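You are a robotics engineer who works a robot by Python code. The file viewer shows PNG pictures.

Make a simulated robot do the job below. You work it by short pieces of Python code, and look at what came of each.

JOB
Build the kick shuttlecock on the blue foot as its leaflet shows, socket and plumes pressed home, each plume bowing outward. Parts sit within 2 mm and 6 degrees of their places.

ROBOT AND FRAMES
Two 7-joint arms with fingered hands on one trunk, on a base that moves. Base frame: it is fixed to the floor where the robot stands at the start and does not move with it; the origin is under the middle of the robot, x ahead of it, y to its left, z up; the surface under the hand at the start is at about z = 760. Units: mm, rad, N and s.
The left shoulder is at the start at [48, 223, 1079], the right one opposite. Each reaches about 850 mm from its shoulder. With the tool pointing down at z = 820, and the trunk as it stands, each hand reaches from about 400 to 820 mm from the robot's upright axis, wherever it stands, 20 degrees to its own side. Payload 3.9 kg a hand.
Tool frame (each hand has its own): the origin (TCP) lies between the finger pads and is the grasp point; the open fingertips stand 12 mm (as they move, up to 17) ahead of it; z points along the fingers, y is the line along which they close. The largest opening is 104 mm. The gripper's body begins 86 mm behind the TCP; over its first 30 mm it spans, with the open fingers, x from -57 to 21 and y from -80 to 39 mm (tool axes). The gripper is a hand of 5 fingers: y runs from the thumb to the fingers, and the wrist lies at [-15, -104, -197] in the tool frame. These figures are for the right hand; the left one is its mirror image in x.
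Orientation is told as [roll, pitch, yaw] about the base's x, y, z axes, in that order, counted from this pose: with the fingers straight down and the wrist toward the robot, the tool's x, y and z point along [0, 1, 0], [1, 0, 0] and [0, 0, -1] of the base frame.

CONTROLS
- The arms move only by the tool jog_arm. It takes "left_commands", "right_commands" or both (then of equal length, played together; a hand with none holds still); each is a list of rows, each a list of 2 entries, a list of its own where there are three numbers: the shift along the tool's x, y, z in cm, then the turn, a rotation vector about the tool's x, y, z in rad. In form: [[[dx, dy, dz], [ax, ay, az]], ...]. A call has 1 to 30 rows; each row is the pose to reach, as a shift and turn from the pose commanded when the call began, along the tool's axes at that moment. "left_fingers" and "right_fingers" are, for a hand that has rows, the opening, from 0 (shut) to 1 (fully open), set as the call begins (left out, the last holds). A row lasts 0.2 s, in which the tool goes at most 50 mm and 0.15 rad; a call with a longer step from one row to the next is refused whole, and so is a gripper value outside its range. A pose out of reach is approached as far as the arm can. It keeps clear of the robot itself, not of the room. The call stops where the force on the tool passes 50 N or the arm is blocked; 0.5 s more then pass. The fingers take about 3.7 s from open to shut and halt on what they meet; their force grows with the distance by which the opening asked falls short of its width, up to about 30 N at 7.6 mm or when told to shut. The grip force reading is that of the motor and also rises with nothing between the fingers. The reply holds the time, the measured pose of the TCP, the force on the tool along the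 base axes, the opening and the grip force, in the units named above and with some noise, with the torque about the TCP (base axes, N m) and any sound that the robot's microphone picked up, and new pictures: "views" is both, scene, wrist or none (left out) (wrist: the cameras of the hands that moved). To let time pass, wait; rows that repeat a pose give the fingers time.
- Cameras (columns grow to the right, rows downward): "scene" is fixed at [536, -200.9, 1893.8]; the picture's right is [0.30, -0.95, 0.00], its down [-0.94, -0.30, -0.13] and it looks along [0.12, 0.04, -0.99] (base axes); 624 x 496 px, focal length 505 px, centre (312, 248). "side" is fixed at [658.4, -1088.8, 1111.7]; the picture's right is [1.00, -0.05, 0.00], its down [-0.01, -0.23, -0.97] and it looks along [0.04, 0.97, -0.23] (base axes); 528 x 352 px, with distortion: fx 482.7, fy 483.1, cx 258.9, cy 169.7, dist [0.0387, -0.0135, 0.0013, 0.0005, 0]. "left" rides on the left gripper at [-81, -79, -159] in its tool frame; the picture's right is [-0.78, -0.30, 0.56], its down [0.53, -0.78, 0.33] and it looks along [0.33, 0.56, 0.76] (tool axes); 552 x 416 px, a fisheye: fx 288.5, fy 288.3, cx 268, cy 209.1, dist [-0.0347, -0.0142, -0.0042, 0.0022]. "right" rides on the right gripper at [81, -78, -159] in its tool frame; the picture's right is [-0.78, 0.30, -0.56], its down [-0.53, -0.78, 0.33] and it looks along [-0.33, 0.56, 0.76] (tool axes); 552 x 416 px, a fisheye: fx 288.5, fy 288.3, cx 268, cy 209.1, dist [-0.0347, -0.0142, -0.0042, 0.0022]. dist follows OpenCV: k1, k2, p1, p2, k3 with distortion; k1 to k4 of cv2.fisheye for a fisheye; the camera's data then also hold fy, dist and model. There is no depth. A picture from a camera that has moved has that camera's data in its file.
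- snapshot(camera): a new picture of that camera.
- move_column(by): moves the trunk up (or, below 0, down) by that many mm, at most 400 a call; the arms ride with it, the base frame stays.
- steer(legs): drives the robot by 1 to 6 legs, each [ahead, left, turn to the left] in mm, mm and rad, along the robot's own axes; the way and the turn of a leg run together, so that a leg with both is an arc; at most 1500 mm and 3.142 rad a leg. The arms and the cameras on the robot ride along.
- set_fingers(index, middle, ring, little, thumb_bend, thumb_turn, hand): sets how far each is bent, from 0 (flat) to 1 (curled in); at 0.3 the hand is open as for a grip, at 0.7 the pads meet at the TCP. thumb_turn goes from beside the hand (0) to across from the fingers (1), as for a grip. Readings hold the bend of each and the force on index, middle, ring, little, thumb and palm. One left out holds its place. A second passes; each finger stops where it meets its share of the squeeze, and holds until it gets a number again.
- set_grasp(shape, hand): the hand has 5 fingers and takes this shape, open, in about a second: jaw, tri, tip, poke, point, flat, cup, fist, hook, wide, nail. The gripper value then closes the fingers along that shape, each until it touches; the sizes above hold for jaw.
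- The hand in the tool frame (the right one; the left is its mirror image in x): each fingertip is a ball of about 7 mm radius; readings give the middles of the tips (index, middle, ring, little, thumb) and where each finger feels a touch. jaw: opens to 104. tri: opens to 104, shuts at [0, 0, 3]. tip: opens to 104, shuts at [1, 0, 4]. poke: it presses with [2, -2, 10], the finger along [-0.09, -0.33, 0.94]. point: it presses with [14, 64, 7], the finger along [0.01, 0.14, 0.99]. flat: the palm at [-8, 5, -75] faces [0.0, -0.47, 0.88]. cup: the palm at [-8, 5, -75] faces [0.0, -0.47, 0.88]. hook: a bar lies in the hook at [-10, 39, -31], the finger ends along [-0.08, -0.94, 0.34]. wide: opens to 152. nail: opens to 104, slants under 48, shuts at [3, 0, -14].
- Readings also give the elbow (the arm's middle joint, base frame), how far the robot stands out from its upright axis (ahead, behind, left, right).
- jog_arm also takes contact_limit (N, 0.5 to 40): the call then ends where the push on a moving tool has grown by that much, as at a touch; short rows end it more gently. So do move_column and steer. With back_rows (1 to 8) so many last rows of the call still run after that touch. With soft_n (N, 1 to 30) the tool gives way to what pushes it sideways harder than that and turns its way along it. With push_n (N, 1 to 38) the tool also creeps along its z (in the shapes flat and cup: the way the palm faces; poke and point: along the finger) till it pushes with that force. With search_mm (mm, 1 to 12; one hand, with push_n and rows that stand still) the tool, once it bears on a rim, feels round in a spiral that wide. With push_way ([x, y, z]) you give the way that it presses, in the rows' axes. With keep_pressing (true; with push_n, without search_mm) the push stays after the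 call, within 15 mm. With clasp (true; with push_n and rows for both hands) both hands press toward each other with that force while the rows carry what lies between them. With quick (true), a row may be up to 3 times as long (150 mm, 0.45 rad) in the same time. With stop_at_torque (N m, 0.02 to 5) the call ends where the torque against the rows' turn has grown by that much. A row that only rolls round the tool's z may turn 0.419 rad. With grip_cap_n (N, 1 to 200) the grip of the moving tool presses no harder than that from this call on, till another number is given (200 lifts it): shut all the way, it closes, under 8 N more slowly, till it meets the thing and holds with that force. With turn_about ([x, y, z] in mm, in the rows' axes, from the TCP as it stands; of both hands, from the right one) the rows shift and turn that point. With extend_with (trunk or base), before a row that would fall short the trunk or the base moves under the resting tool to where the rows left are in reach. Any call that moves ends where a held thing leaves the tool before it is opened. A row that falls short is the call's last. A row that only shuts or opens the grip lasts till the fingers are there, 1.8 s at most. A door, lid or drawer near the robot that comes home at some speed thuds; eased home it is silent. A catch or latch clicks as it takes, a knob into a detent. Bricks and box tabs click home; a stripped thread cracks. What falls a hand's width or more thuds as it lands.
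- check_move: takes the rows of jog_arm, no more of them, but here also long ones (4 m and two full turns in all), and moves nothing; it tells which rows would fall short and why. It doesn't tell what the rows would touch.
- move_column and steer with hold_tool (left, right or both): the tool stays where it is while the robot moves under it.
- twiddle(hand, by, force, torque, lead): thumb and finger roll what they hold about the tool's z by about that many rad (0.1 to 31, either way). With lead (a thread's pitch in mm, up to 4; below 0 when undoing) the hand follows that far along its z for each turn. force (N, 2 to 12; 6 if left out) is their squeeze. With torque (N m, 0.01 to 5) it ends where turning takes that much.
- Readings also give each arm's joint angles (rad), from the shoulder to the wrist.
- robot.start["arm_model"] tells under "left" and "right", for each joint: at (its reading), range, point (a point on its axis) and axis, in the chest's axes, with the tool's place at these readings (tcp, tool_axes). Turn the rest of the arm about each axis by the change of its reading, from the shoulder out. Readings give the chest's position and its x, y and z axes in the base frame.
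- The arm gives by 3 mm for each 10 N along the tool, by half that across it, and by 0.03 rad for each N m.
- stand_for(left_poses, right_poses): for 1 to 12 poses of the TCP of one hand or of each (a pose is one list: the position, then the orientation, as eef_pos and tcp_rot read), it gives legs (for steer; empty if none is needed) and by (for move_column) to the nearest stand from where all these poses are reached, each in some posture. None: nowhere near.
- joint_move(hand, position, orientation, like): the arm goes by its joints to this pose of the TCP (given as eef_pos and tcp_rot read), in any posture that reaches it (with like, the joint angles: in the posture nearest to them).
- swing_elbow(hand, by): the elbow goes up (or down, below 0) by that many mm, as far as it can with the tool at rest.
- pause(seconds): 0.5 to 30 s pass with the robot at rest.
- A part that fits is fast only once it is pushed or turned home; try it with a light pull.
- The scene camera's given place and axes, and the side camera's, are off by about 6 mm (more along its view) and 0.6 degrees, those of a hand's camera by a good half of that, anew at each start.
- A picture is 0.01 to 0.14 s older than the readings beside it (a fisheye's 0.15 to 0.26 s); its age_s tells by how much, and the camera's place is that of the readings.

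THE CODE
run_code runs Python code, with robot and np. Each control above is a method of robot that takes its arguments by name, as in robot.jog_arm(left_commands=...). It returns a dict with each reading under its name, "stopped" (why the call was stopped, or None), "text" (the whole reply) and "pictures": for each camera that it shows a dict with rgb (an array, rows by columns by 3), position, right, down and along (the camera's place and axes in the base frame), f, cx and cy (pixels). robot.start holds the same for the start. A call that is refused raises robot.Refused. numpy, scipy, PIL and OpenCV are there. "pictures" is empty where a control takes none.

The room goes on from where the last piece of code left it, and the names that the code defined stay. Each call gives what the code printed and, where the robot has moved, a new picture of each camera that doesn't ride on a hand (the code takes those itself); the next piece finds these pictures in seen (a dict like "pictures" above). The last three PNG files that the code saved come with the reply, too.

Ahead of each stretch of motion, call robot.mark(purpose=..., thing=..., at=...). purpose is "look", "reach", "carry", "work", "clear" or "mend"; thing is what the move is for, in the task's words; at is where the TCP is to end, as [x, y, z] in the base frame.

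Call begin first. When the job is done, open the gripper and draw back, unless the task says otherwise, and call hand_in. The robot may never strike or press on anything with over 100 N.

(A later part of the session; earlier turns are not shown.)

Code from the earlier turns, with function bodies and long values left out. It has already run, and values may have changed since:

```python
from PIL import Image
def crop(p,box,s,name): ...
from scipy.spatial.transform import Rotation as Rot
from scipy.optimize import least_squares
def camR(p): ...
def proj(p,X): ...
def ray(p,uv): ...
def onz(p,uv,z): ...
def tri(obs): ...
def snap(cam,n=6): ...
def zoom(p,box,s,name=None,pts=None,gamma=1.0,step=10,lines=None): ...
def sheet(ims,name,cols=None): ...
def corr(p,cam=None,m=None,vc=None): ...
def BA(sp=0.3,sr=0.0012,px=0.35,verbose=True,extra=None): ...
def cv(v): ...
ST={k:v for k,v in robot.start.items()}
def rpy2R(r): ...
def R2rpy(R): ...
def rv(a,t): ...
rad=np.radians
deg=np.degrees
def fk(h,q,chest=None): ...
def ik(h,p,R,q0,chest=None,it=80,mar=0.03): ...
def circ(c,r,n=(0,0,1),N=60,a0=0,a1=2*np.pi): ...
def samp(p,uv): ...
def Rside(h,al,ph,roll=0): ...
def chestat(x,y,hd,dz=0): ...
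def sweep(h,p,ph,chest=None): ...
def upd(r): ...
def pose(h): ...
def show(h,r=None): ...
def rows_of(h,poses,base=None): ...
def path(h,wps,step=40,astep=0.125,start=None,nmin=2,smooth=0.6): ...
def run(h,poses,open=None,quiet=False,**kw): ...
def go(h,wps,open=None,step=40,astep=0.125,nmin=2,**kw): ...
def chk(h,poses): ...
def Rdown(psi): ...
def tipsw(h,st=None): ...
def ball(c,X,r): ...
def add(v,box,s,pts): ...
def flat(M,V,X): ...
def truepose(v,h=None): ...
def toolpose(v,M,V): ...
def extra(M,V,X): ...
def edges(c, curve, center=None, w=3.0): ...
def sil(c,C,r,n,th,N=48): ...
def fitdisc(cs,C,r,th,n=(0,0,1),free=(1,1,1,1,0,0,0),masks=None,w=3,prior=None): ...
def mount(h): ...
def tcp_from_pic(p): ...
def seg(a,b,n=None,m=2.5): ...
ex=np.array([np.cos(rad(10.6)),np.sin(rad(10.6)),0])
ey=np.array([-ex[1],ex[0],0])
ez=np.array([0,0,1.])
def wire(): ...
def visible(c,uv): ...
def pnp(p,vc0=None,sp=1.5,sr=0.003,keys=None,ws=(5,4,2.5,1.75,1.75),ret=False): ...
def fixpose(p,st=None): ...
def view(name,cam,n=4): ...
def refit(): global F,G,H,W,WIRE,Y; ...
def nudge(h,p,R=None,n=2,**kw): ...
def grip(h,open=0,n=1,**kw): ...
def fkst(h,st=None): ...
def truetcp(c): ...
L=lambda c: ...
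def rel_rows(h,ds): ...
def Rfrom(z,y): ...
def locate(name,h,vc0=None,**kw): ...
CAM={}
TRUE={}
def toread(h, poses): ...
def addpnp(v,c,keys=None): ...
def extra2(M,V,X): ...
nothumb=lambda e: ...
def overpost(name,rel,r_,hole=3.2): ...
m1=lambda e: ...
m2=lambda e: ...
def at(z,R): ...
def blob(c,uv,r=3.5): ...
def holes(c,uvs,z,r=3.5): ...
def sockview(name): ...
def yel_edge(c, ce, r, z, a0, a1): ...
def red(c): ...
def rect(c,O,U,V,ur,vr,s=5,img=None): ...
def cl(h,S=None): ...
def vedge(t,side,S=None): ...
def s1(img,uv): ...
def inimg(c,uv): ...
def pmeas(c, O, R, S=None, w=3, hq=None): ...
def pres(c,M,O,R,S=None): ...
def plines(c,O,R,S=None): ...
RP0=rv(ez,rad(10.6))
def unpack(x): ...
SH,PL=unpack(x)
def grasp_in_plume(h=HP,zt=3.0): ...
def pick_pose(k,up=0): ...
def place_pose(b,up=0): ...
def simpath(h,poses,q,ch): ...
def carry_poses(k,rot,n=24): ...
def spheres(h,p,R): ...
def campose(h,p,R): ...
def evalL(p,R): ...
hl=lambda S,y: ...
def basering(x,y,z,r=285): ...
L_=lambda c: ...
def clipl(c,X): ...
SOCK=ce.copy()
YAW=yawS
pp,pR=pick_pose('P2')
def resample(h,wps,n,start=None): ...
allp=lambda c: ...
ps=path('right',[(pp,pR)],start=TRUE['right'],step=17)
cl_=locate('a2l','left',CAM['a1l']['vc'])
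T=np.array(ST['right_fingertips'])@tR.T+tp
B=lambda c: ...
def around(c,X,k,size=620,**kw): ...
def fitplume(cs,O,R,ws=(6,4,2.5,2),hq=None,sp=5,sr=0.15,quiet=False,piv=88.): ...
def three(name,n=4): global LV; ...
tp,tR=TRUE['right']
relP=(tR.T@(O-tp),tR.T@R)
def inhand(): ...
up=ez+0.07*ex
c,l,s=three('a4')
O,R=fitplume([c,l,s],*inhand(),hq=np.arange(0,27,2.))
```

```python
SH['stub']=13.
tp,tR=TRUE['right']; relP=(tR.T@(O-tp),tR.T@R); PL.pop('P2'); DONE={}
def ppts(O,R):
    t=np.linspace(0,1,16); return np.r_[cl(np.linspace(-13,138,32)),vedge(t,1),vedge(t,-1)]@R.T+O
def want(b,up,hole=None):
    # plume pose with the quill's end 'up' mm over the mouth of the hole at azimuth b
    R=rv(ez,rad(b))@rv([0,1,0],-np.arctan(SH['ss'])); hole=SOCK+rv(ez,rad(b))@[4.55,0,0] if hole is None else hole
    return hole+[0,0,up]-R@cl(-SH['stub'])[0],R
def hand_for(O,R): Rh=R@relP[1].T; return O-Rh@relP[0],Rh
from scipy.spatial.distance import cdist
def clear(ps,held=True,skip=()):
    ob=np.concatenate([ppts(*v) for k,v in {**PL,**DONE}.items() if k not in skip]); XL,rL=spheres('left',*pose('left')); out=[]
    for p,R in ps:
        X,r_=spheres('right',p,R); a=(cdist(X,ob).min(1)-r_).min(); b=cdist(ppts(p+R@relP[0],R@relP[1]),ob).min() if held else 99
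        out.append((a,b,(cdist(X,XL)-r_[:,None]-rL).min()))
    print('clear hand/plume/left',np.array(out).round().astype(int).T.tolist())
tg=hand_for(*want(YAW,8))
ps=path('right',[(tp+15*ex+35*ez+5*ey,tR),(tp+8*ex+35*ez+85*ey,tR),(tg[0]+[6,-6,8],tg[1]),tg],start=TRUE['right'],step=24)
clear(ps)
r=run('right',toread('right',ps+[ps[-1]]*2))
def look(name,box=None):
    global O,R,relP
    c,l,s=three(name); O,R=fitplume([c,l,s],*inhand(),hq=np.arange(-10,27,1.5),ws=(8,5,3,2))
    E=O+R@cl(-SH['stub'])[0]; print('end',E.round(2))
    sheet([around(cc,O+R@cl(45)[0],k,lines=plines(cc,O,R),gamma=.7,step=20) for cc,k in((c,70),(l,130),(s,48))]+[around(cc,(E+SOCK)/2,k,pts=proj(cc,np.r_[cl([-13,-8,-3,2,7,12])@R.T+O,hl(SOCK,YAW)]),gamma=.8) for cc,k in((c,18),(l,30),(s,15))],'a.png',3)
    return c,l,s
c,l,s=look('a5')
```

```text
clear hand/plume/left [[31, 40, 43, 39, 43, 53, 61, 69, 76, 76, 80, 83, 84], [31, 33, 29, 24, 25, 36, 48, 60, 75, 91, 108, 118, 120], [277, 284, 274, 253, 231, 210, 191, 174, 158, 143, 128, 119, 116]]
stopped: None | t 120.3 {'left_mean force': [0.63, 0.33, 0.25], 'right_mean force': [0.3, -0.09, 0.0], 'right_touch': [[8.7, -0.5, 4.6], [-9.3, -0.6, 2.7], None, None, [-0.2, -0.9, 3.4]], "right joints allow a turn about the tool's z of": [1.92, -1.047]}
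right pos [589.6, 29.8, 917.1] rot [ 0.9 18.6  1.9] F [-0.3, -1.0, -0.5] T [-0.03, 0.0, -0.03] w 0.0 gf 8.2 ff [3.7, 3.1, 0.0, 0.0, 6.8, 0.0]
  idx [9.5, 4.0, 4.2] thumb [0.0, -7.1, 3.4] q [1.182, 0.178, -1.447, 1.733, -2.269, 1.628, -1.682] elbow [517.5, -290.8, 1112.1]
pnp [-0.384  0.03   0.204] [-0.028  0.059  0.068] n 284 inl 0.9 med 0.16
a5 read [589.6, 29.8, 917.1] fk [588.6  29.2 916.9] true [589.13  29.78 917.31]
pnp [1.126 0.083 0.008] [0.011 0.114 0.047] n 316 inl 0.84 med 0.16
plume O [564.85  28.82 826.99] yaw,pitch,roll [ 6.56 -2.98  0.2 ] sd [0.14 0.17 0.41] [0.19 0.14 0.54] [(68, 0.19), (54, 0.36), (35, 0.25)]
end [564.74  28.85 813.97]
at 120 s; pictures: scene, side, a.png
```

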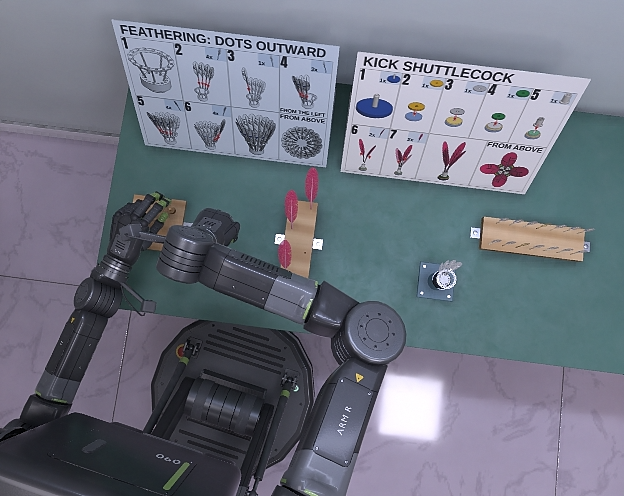

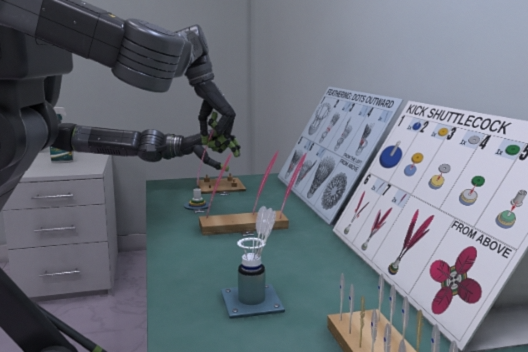

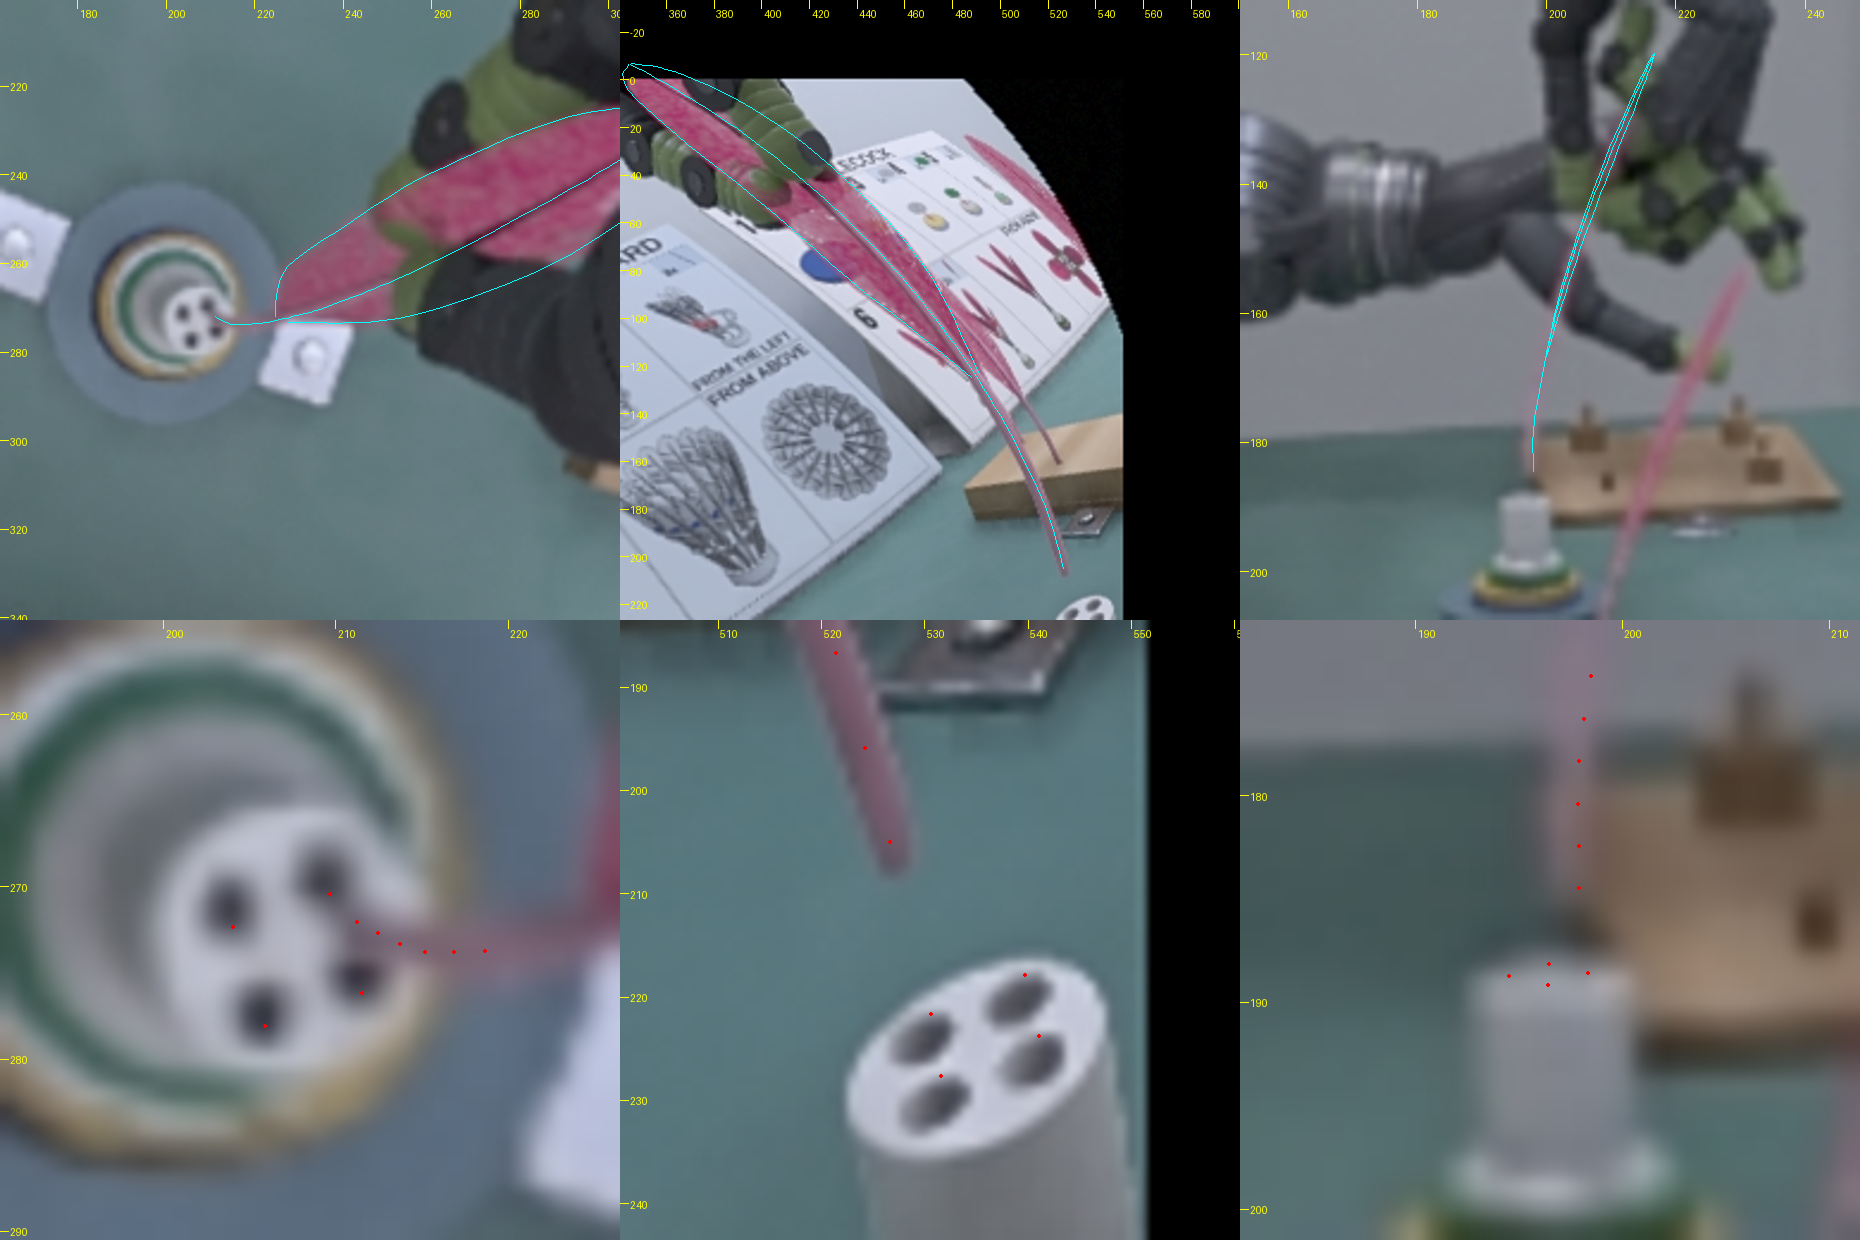

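```python
def socket_fit(cs,S0_,y0,free=(0,1,2,3),quiet=False):
    # edge fit of the top face and of the free holes; quill-covered spots are left out
    x=np.r_[S0_,y0,8.35,2.05,4.55]
    def curves(x): return [circ(x[:3],x[4],N=48)]+[circ(x[:3]+rv(ez,rad(x[3]+90*i))@[x[6],0,0],x[5],N=20) for i in free]
    def meas(c,cu,sign,w):
        uv=proj(c,cu); t=np.gradient(uv,axis=0); n=np.c_[t[:,1],-t[:,0]]; n/=np.linalg.norm(n,axis=1)[:,None]; n*=np.sign(((uv-uv.mean(0))*n).sum(1))[:,None]
        s=np.arange(-w,w+.01,.125); g=c['f32'].mean(-1); d=sign*(s1(g,uv[:,None]+(s[None,:,None]-.6)*n[:,None])-s1(g,uv[:,None]+(s[None,:,None]+.6)*n[:,None]))
        m=d.max(1,keepdims=True); wt=np.maximum(d-.6*m,0); o=(wt*s).sum(1)/np.maximum(wt.sum(1),1e-9); e=uv+o[:,None]*n
        rd=np.max([s1(red(c),e+k*n) for k in(-1.5,0,1.5)],0)
        return e,n,(m[:,0]>10)&(rd<17)&(e[:,0]<550)
    sh=np.zeros((len(cs),2))
    for it,w in enumerate((3,2.5,1.5,1.25,1.25)):
        E=[[meas(c,cu,1 if j==0 else -1,w if c['cam']=='left' else min(w,1.75)) for j,cu in enumerate(curves(x))] for c in cs]
        def f(x): return np.concatenate([((proj(c,cu)-e)*n).sum(1)*ok for c,Ec in zip(cs,E) for cu,(e,n,ok) in zip(curves(x),Ec)]+[(x[4:]-[8.35,2.05,4.55])*3,(x[:3]-S0_)*.1])
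        sol=least_squares(f,x,loss='cauchy',f_scale=.7 if it<2 else .35); x=sol.x
        if it>=2:
            for c,Ec in zip(cs,E):
                def g(d): return np.concatenate([((proj(c,cu)+d-e)*n).sum(1)*ok for cu,(e,n,ok) in zip(curves(x),Ec)]+[d*.3])
                d=least_squares(g,[0,0],loss='cauchy',f_scale=.4).x; c['cx']=c['cx']+d[0]; c['cy']=c['cy']+d[1]
    if not quiet: print('socket',x.round(2),[(round(c['cx']-268,2),round(c['cy']-209.1,2)) for c in cs],np.median(np.abs(sol.fun[sol.fun!=0])).round(2))
    return x[:3],x[3],curves(x)
SOCK,YAW,cv_=socket_fit([c,l],SOCK+[0.7,0,-1.3],YAW)
def qend(c,O,R,w=5):
    hs=np.arange(-SH['stub']-w-2,-SH['stub']+w+2,.1); pr=s1(red(c),proj(c,cl(hs)@R.T+O)); lo,hi=pr[:12].mean(),pr[-20:].mean()
    return hs[-1]-np.clip((pr-lo)/(hi-lo),0,1).mean()*(hs[-1]-hs[0]),lo,hi
O,R=fitplume([c,l,s],O,R,hq=np.arange(0,27,1.5),ws=(3,2,2))
M=[m for m in pmeas(l,O,R,hq=np.arange(-12,27,1.5)) if m[0]==0]; print([(m[1],round(v,2)) for m,v in zip(M,pres(l,M,O,R))])
print(qend(l,O,R))
sheet([around(cc,SOCK+[0,0,k2],k,size=800,lines=[proj(cc,q) for q in cv_]+plines(cc,O,R),gamma=.8) for cc,k,k2 in((c,20,10),(l,45,16))],'a.png')
Image.fromarray(rect(l,O,R[:,0]*0+rv(ez,rad(6.5))[:,0],ez,(-20,30),(-35,50),10)).save('b.png')
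```

```text
socket [561.84  28.3  802.32   4.92   8.54   1.99   4.57] [(np.float64(0.04), np.float64(0.07)), (np.float64(-0.03), np.float64(0.0))] 0.21
plume O [564.6   29.04 826.88] yaw,pitch,roll [ 5.55 -2.76  0.21] sd [0.14 0.17 0.41] [0.22 0.17 0.6 ] [(64, 0.22), (46, 0.41), (34, 0.21)]
[(np.float64(-12.0), np.float64(0.19)), (np.float64(-10.5), np.float64(0.23)), (np.float64(-9.0), np.float64(0.23)), (np.float64(-7.5), np.float64(0.09)), (np.float64(-6.0), np.float64(-0.08)), (np.float64(-4.5), np.float64(-0.26)), (np.float64(-3.0), np.float64(-0.22)), (np.float64(-1.5), np.float64(-0.32)), (np.float64(0.0), np.float64(-0.43)), (np.float64(1.5), np.float64(-0.28)), (np.float64(3.0), np.float64(-0.2)), (np.float64(4.5), np.float64(-0.06)), (np.float64(6.0), np.float64(-0.02)), (np.float64(7.5), np.float64(0.12)), (np.float64(9.0), np.float64(0.31)), (np.float64(10.5), np.float64(0.33)), (np.float64(12.0), np.float64(0.19)), (np.float64(13.5), np.float64(0.1)), (np.float64(15.0), np.float64(0.45)), (np.float64(16.5), np.float64(0.73)), (np.float64(18.0), np.float64(0.7)), (np.float64(19.5), np.float64(0.94)), (np.float64(21.0), np.float64(1.0)), (np.float64(22.5), np.float64(0.68)), (np.float64(24.0), np.float64(0.58)), (np.float64(25.5), np.float64(0.35))]
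(np.float64(-13.898771440982731), np.float32(-11.68084), np.float32(22.210663))
at 120 s; pictures: a.png, b.png
```

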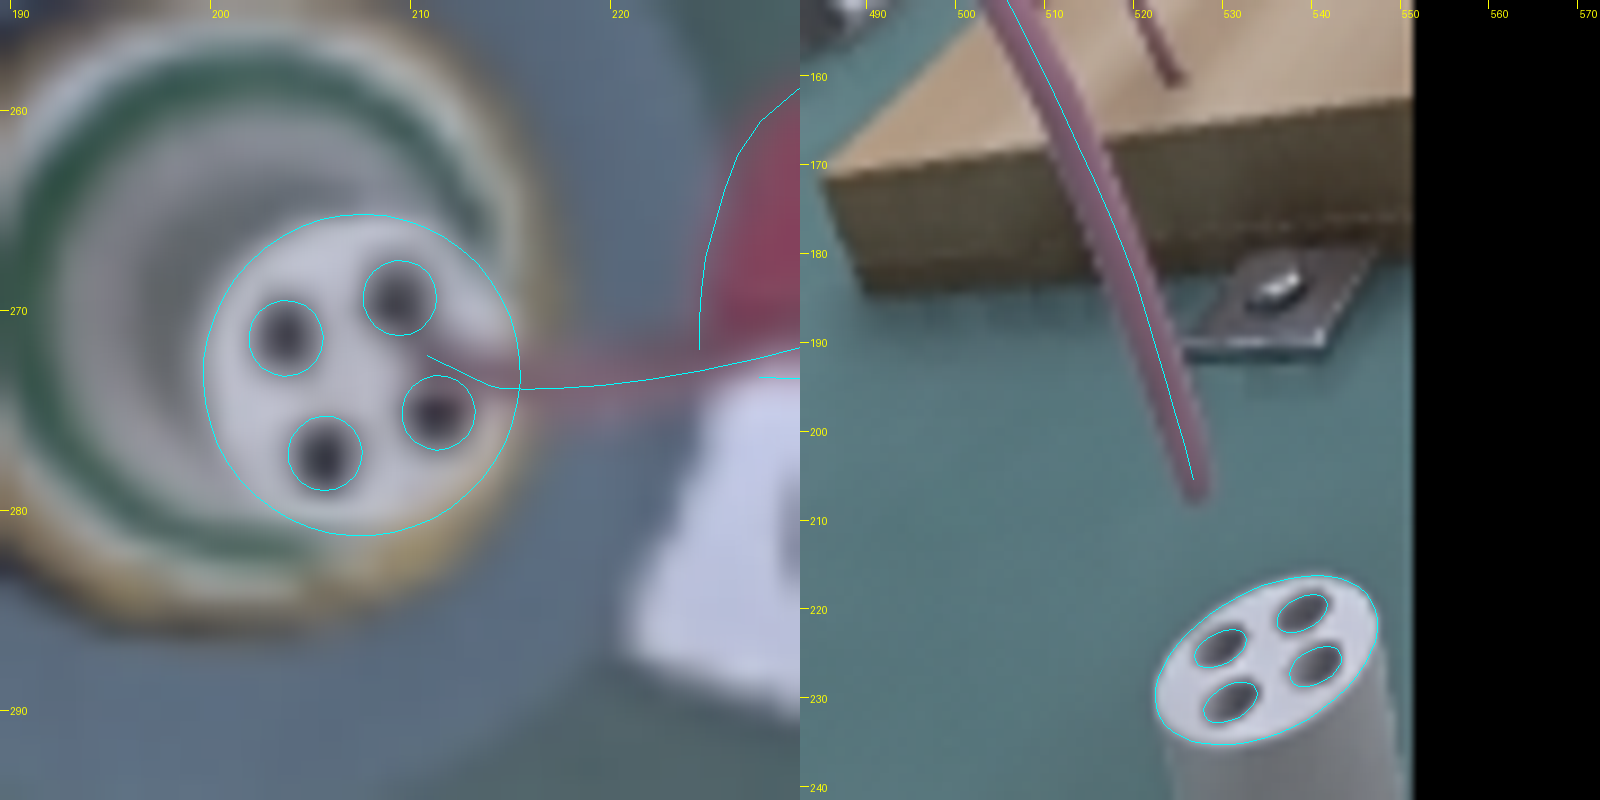

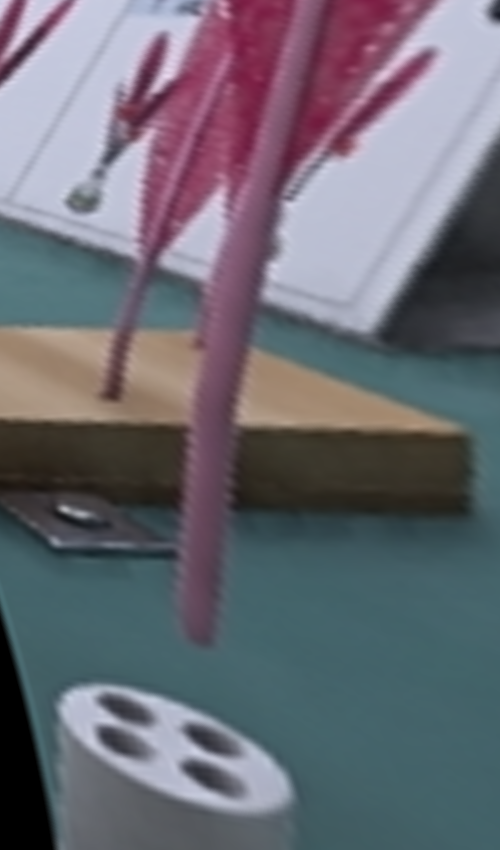

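```python
from scipy.interpolate import CubicSpline
HK=np.array([-14,0,9,19,32,50,75,105,138.]); SH['xk']=cl(HK)[:,0]
def cl(h,S=None):
    S=S or SH; h=np.atleast_1d(np.array(h,float)); xk=S['xk']; sl=(xk[1]-xk[0])/14
    x=np.where(h<0,xk[1]+sl*h,CubicSpline(HK[1:],xk[1:],bc_type=((1,sl),'natural'))(np.maximum(h,0)))
    return np.c_[x,0*h,h]
PLall=dict(PL); PLall['P2']=(np.array([649.202,-140.981,780.1]),RP0)
rackv=[cv(v) for v in('w1','y1','y6','scene','left','right')]+[CAM[k] for k in('w9','w14','s4','s8','g9','s9','c1','d1')]
x=np.r_[SH['xk'],SH['h0'],SH['h1'],SH['cam'],SH['wl'][1:-1],SH['wr'][1:-1],np.zeros(6)]; x00=x.copy(); O5,R5_=O.copy(),R.copy()
def unpack(x):
    S=dict(SH); S['xk']=x[:9]; S['h0'],S['h1'],S['cam']=x[9:12]; S['wl']=np.r_[1.5,x[12:20],.5]; S['wr']=np.r_[1.5,x[20:28],.5]
    return S,(O5+x[28:31],Rot.from_rotvec(x[31:34]).as_matrix()@R5_)
for it in range(3):
    S,P5=unpack(x); MM=[(cc,PLall[k],pmeas(cc,*PLall[k],S,w=2)) for cc in rackv for k in PLall]; M5=[pmeas(cc,*P5,S,w=2,hq=np.arange(-11,28,1.)) for cc in(c,l,s)]
    def f(x):
        S,P5=unpack(x); return np.concatenate([pres(cc,M,*P_,S) for cc,P_,M in MM]+[pres(cc,M,*P5,S) for cc,M in zip((c,l,s),M5) for _ in range(3)]+[(x-x00)[9:28]*.1])
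    sol=least_squares(f,x,loss='cauchy',f_scale=.5,max_nfev=10); x=sol.x
SH,(O,R)=unpack(x); SH['ss']=(SH['xk'][1]-SH['xk'][0])/14; print(SH,deg(np.arctan(np.diff(SH['xk'])/np.diff(HK))))
O,R=fitplume([c,l,s],O,R,hq=np.arange(-11,27,1.5),ws=(2,2)); print(qend(l,O,R)); SH['stub']=-qend(l,O,R)[0]-0.3
def report(b):
    E=O+R@cl(-SH['stub'])[0]; hole=SOCK+rv(ez,rad(b))@[4.56,0,0]; d=R@(cl(0)-cl(-10))[0]; d/=np.linalg.norm(d)
    dR=Rot.from_matrix(want(b,0)[1]@R.T).as_rotvec(); print('end-hole',(E-hole).round(2),'stub dir',d.round(3),'turn needed',deg(dR).round(2)); return E-hole
report(YAW)
```

```text
{'a': array([ 0.183,  0.196, -0.031]), 'h0': np.float64(29.820113404553634), 'h1': np.float64(138.48396272413845), 'wl': array([ 1.5  ,  4.347,  7.853, 12.722, 14.202, 14.872, 13.095,  9.867,  5.473,  0.5  ]), 'wr': array([ 1.5  ,  3.622,  6.605, 10.206, 11.637, 12.391, 10.83 ,  7.969,  3.703,  0.5  ]), 'cam': np.float64(0.14370374688944274), 'stub': 13.0, 'ss': np.float64(0.11959100360448091), 'xk': array([-1.113,  0.562,  1.737,  4.11 ,  7.661, 12.727, 22.256, 35.92 , 53.614])} [ 6.82   7.44  13.349 15.277 15.72  20.865 24.489 28.199]
plume O [564.67  28.84 826.85] yaw,pitch,roll [ 6.61 -2.84  0.21] sd [0.15 0.16 0.37] [0.18 0.15 0.54] [(68, 0.22), (55, 0.2), (35, 0.25)]
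(np.float64(-13.88254186511031), np.float32(-11.239044), np.float32(22.188263))
end-hole [-2.11  0.15 10.91] stub dir [0.069 0.004 0.998] turn needed [ 0.19 -3.98 -1.71]
at 120 s; pictures: none, as the robot has not moved
```

```python
def keep():
    global relP
    tp,tR=TRUE['right']; relP=(tR.T@(O-tp),tR.T@R)
FREE=[0,1,2,3]
def look(name,k,hq0=-11,fitsock=True,pic=True):
    global O,R,SOCK,YAW
    c,l,s=three(name); cv_=[]
    if fitsock: SOCK,YAW,cv_=socket_fit([c,l],SOCK,YAW,FREE)
    O,R=fitplume([c,l,s],*inhand(),hq=np.arange(hq0,27,1.),ws=(7,4,2.5,2))
    if hq0<=-11:
        e=qend(l,O,R,w=2); print('end seen at',np.round(e,1))
    d=report(YAW+90*k); E=O+R@cl(-SH['stub'])[0]
    sheet([around(cc,O+R@cl(45)[0],kk,lines=plines(cc,O,R),gamma=.7,step=20) for cc,kk in((c,70),(l,130),(s,48))]+[around(cc,SOCK+[0,0,6],kk,pts=proj(cc,np.r_[cl([-SH['stub'],-8,-3,2,7,12])@R.T+O,hl(SOCK,YAW)]),gamma=.8) for cc,kk in((c,18),(l,28),(s,15))],'a.png',3)
    return d
keep(); tg=hand_for(*want(YAW,3.0))
ps=path('right',[tg],start=TRUE['right'],step=5,astep=.035)
r=run('right',toread('right',ps+[ps[-1]]*2))
d=look('a6',0)
```

```text
stopped: None | t 121.6 {'left_mean force': [0.32, -0.17, -0.29], 'right_mean force': [-0.05, -0.06, -0.08], 'right_touch': [[8.1, -0.7, 4.4], [-8.8, 0.7, 3.0], None, None, [-0.4, -1.1, 3.2]], "right joints allow a turn about the tool's z of": [5.236, -1.047]}
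right pos [585.3, 27.8, 908.5] rot [ 1.  14.3  0. ] F [0.5, 0.5, 0.8] T [0.0, 0.05, -0.04] w 0.0 gf 7.7 ff [3.6, 3.1, 0.0, 0.0, 6.8, 0.0]
  idx [9.5, 4.0, 4.2] thumb [0.0, -7.1, 3.4] q [1.166, 0.188, -1.489, 1.794, -2.363, 1.641, -1.59] elbow [516.5, -294.1, 1103.4]
pnp [-1.564  0.324  1.177] [-0.079  0.087  0.063] n 292 inl 0.88 med 0.13
a6 read [585.3, 27.8, 908.5] fk [583.9  26.2 908.5] true [583.56  27.92 909.73]
pnp [1.099 0.041 0.011] [0.011 0.107 0.046] n 315 inl 0.84 med 0.18
socket [561.81  28.34 802.34   5.48   8.56   2.03   4.58] [(np.float64(0.04), np.float64(0.16)), (np.float64(-0.06), np.float64(0.03))] 0.19
plume O [565.89  27.78 817.44] yaw,pitch,roll [ 3.91 -6.93 -0.1 ] sd [0.15 0.16 0.31] [0.16 0.15 0.48] [(66, 0.21), (70, 0.12), (39, 0.13)]
end seen at [-13.9   6.   20.5]
end-hole [ 0.12 -0.97  1.49] stub dir [-0.002  0.002  1.   ] turn needed [0.09 0.12 1.58]
at 122 s; pictures: scene, side, a.png
```

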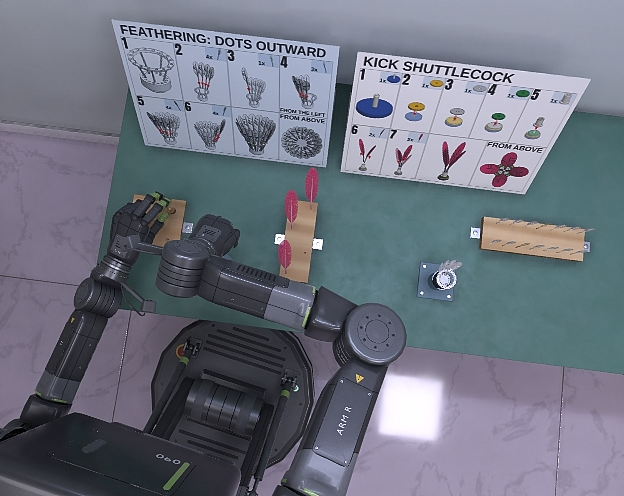

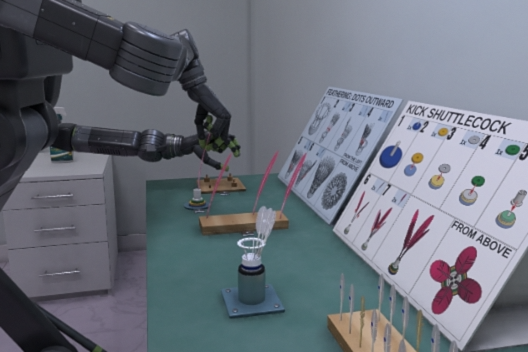

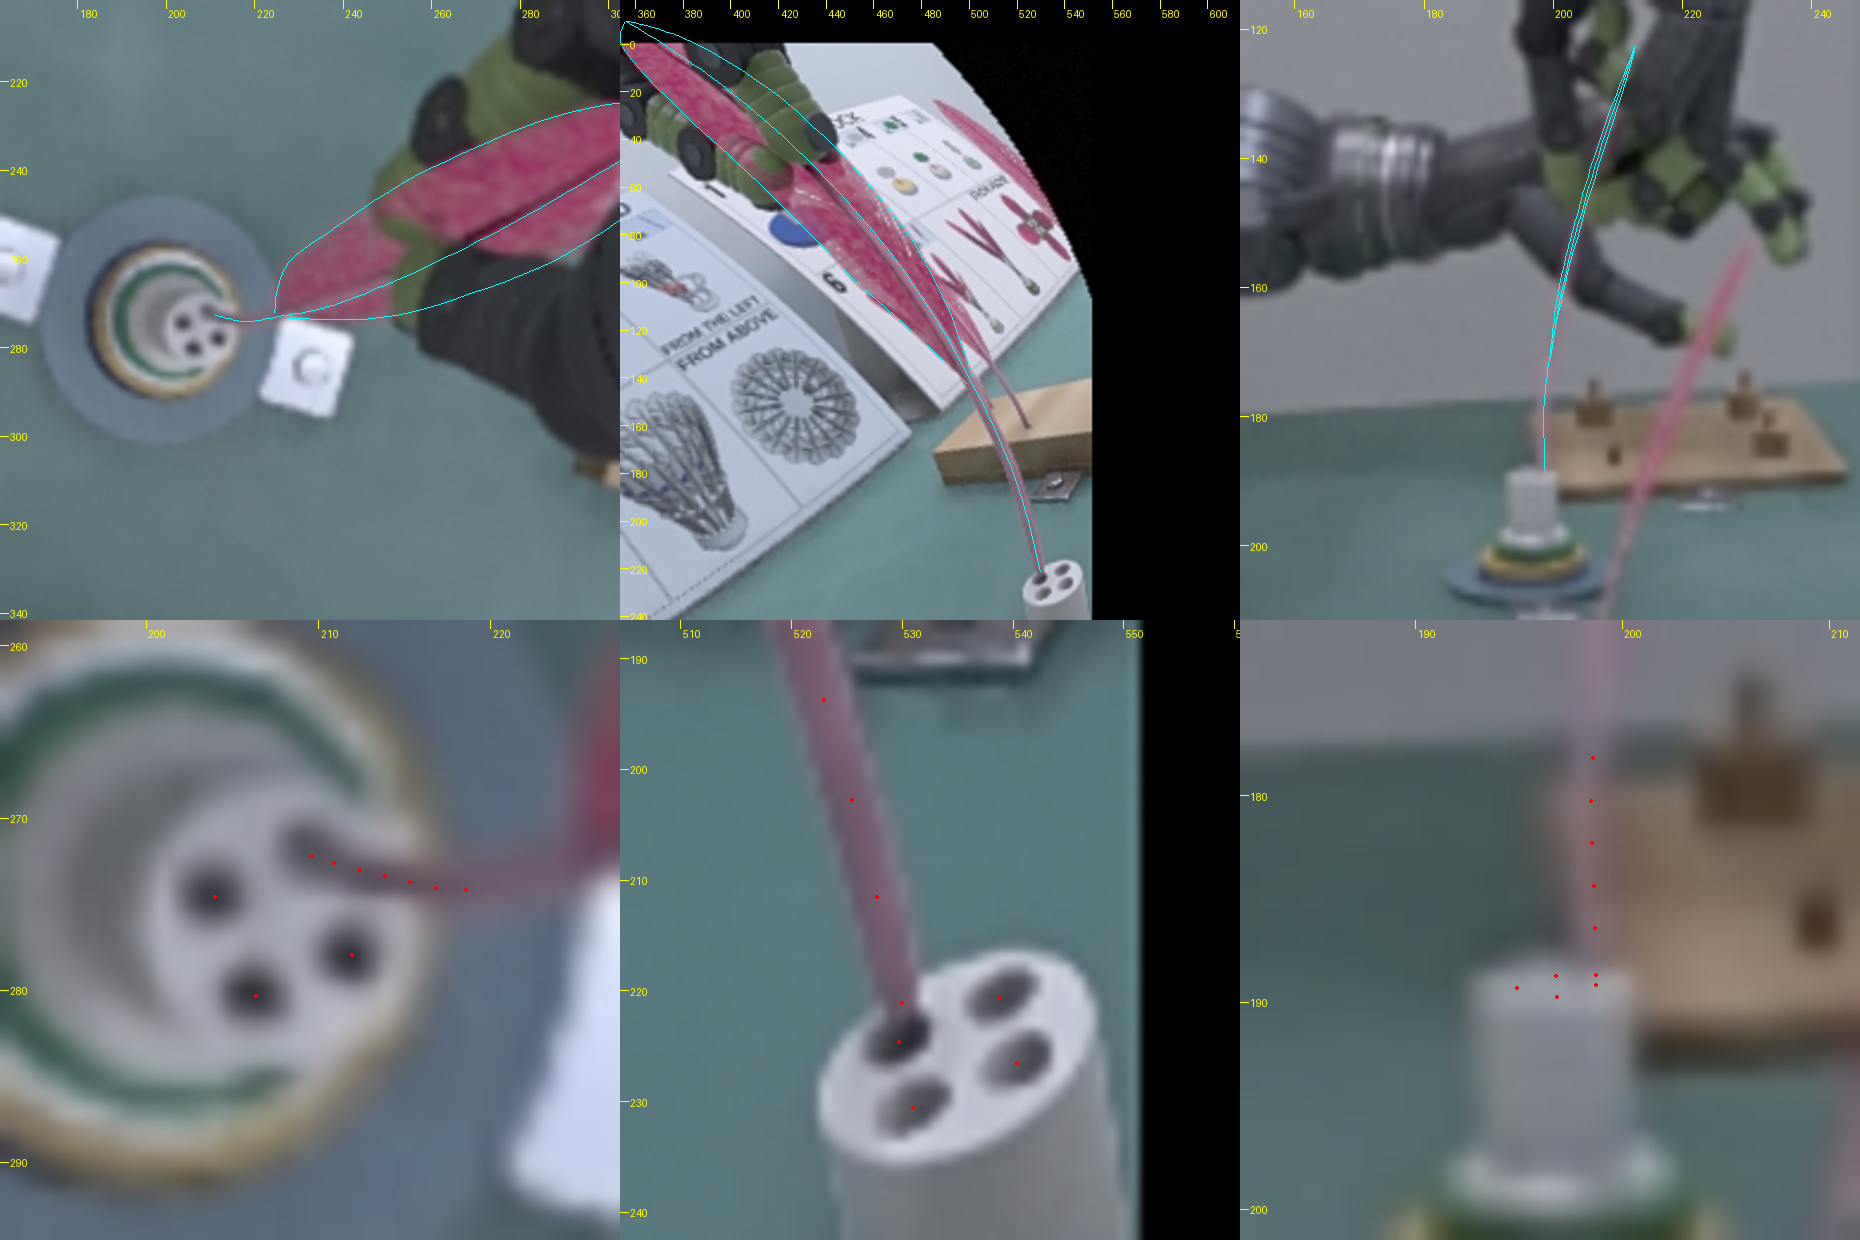

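```python
keep(); b=5.2
r=run('right',toread('right',[hand_for(*want(b,z)) for z in(1.4,1.0,0.2,-0.8,-2,-3.5,-5,-5)]),contact_limit=2.5)
FREE=[1,2,3]; d=look('a7',0,hq0=-5)
```

```text
stopped: None | t 123.4 {'right_touch': [[7.3, -1.6, 4.0], [-9.2, -0.1, 3.3], None, None, [1.1, -0.5, 3.0]], "right joints allow a turn about the tool's z of": [2.269, -1.047]}
right pos [584.7, 30.8, 903.0] rot [ 0.9 14.3  1.3] F [0.4, -0.5, 0.4] T [0.02, -0.02, -0.02] w 0.0 gf 7.6 ff [3.7, 2.9, 0.0, 0.0, 6.6, 0.0]
  idx [9.5, 4.0, 4.2] thumb [0.0, -7.1, 3.4] q [1.161, 0.187, -1.501, 1.785, -2.37, 1.62, -1.607] elbow [513.6, -290.8, 1106.7]
pnp [-1.145 -0.393  0.732] [-0.058  0.093 -0.002] n 287 inl 0.87 med 0.13
a7 read [584.7, 30.8, 903.0] fk [583.7  27.5 902.4] true [583.27  30.23 903.75]
pnp [1.053 0.022 0.052] [0.014 0.111 0.045] n 310 inl 0.82 med 0.17
socket [561.9   28.22 802.25   5.27   8.55   1.98   4.59] [(np.float64(0.02), np.float64(0.14)), (np.float64(-0.07), np.float64(0.02))] 0.2
plume O [565.72  28.85 811.05] yaw,pitch,roll [ 5.29 -7.03 -0.68] sd [0.14 0.11 0.23] [0.15 0.14 0.46] [(65, 0.28), (75, 0.13), (41, 0.09)]
end-hole [-0.1   0.11 -4.81] stub dir [-0.005  0.011  1.   ] turn needed [0.65 0.27 0.06]
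at 123 s; pictures: scene, side, a.png
```

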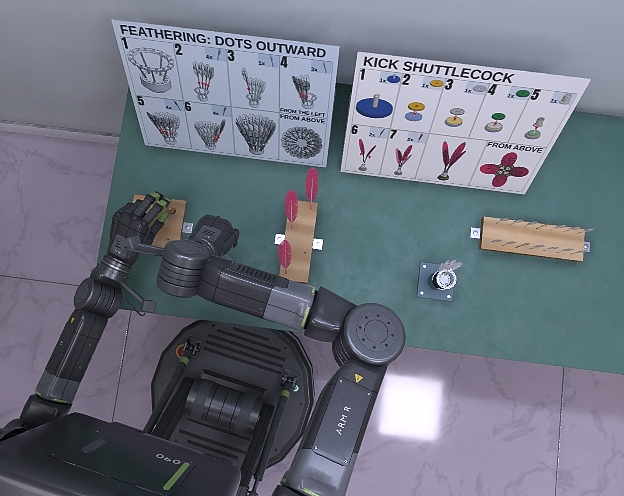

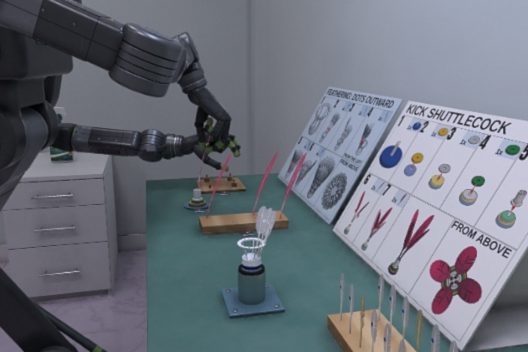

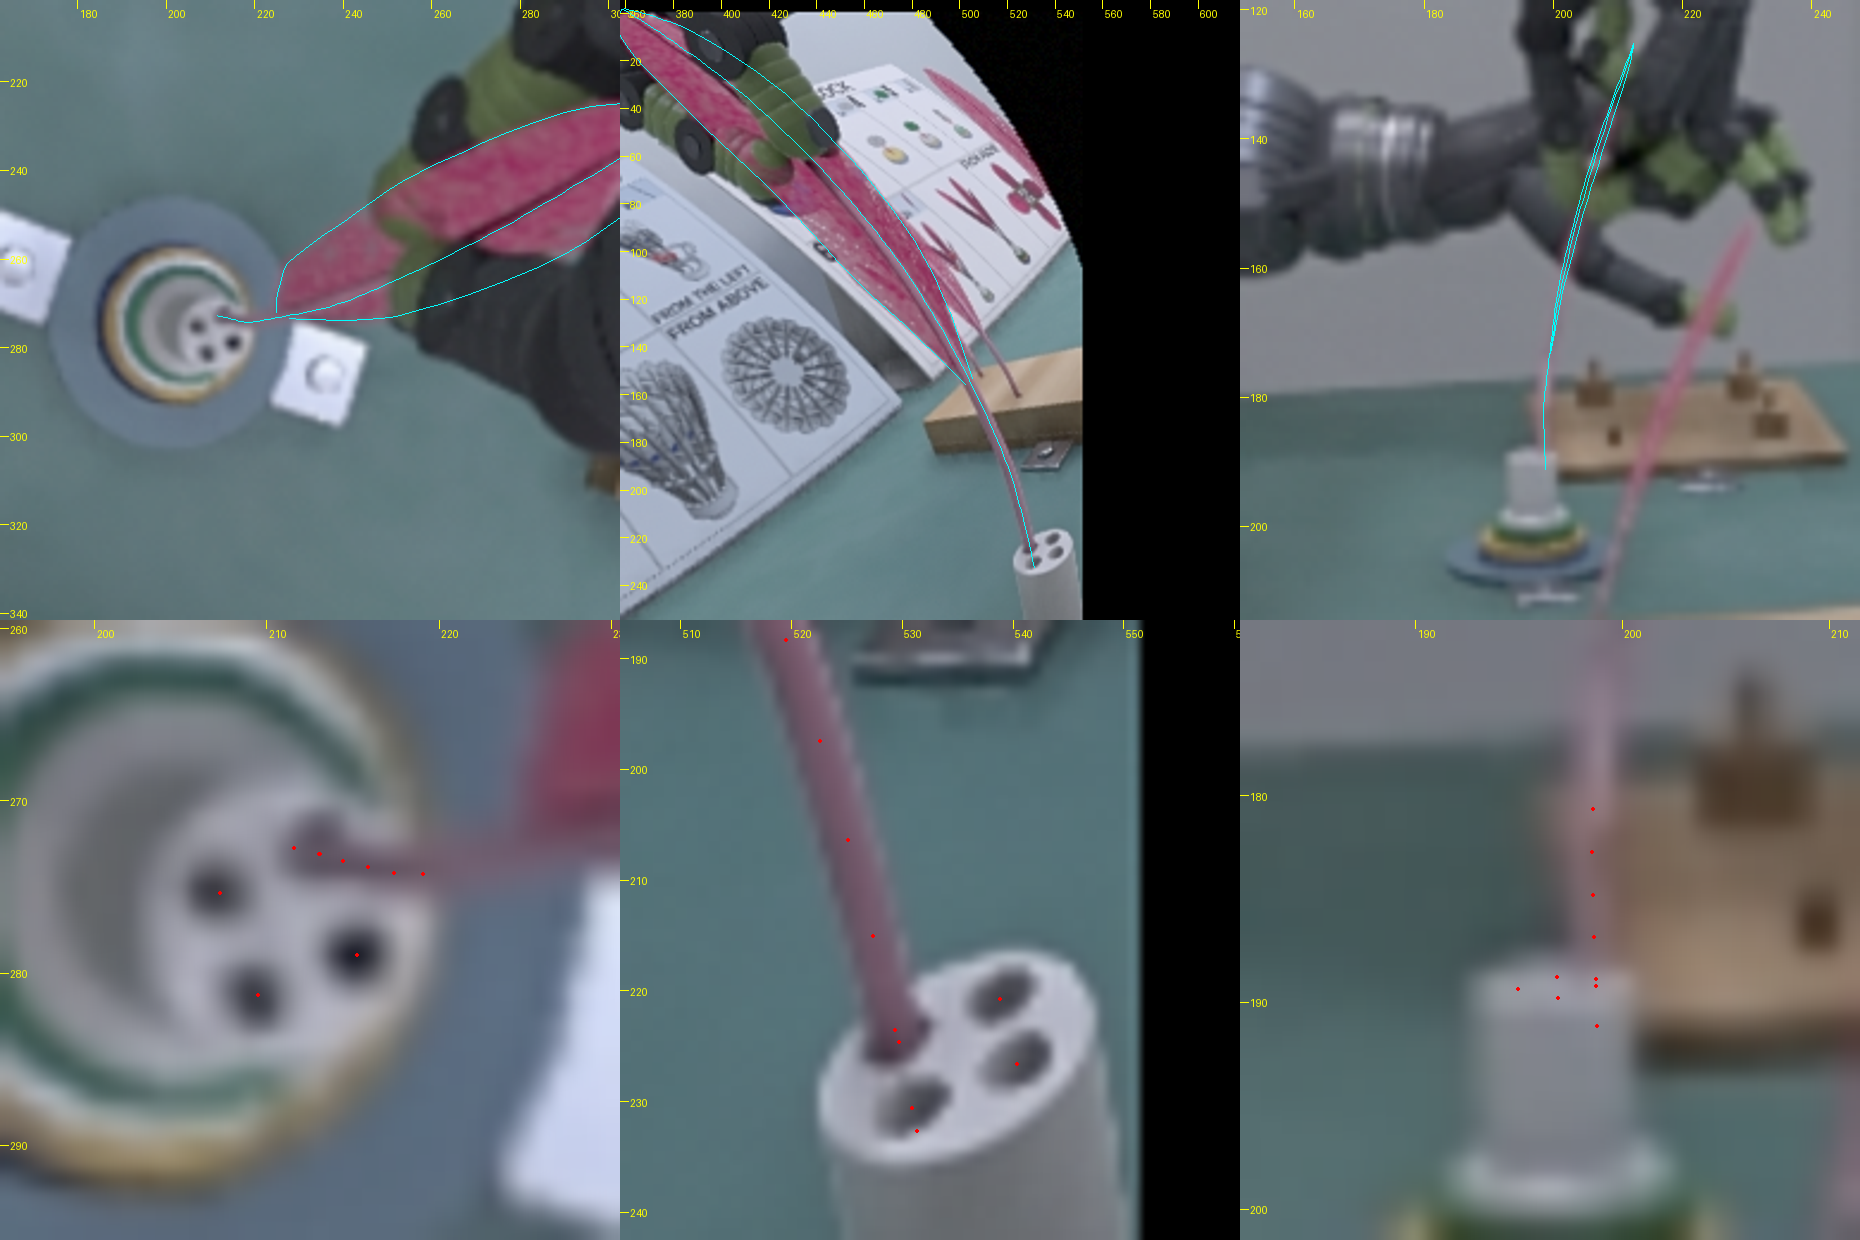

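```python
keep(); robot.mark(purpose='work',thing='first plume',at=list(map(float,hand_for(*want(b,-13))[0])))
r=run('right',rel_rows('right',[[0.2,-0.5,-z] for z in(1.5,3,4.5,6,7.2,8.4,9.5,10.5)]),contact_limit=3)
d=look('a8',0,hq0=4)
```

```text
stopped: stopped in row 8 (right hand): the force on the tool changed by as much as was asked; the commanded pose now lies on the row's line, as far along as the tool got | t 125.8 {'right_touch': [[7.9, -0.6, 4.5], [-9.3, -0.1, 3.1], None, None, [0.7, -0.9, 2.8]], "right joints allow a turn about the tool's z of": [2.269, -1.047], 'heard': 'snap', 'stopped in row 8 (right hand)': "the force on the tool changed by as much as was asked; the commanded pose now lies on the row's line, as far along as the tool got"}
right pos [585.6, 28.0, 895.0] rot [ 0.9 14.3  1.3] F [0.1, 0.5, 1.6] T [-0.01, -0.03, 0.02] w 0.0 gf 8.2 ff [3.9, 3.0, 0.1, 0.0, 7.0, 0.0]
  idx [9.5, 4.0, 4.2] thumb [0.0, -7.1, 3.4] q [1.154, 0.188, -1.511, 1.775, -2.381, 1.602, -1.609] elbow [511.3, -293.1, 1105.3]
pnp [-1.116  0.673  0.756] [-0.     0.087 -0.011] n 283 inl 0.89 med 0.15
a8 read [585.6, 28.0, 895.0] fk [585.1  27.9 896.1] true [584.2   28.67 895.7 ]
pnp [ 1.082  0.204 -0.11 ] [0.01  0.091 0.031] n 313 inl 0.8 med 0.2
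socket [560.69  28.17 802.75   6.21   8.58   2.02   4.6 ] [(np.float64(0.05), np.float64(0.06)), (np.float64(-0.06), np.float64(-0.0))] 0.24
plume O [565.43  28.39 803.35] yaw,pitch,roll [ 5.36 -6.24  0.1 ] sd [0.15 0.1  0.21] [0.17 0.17 0.5 ] [(59, 0.22), (71, 0.18), (27, 0.07)]
end-hole [  0.62  -0.22 -13.02] stub dir [ 0.01  -0.001  1.   ] turn needed [-0.04 -0.58  0.84]
at 126 s; pictures: scene, side, a.png
```

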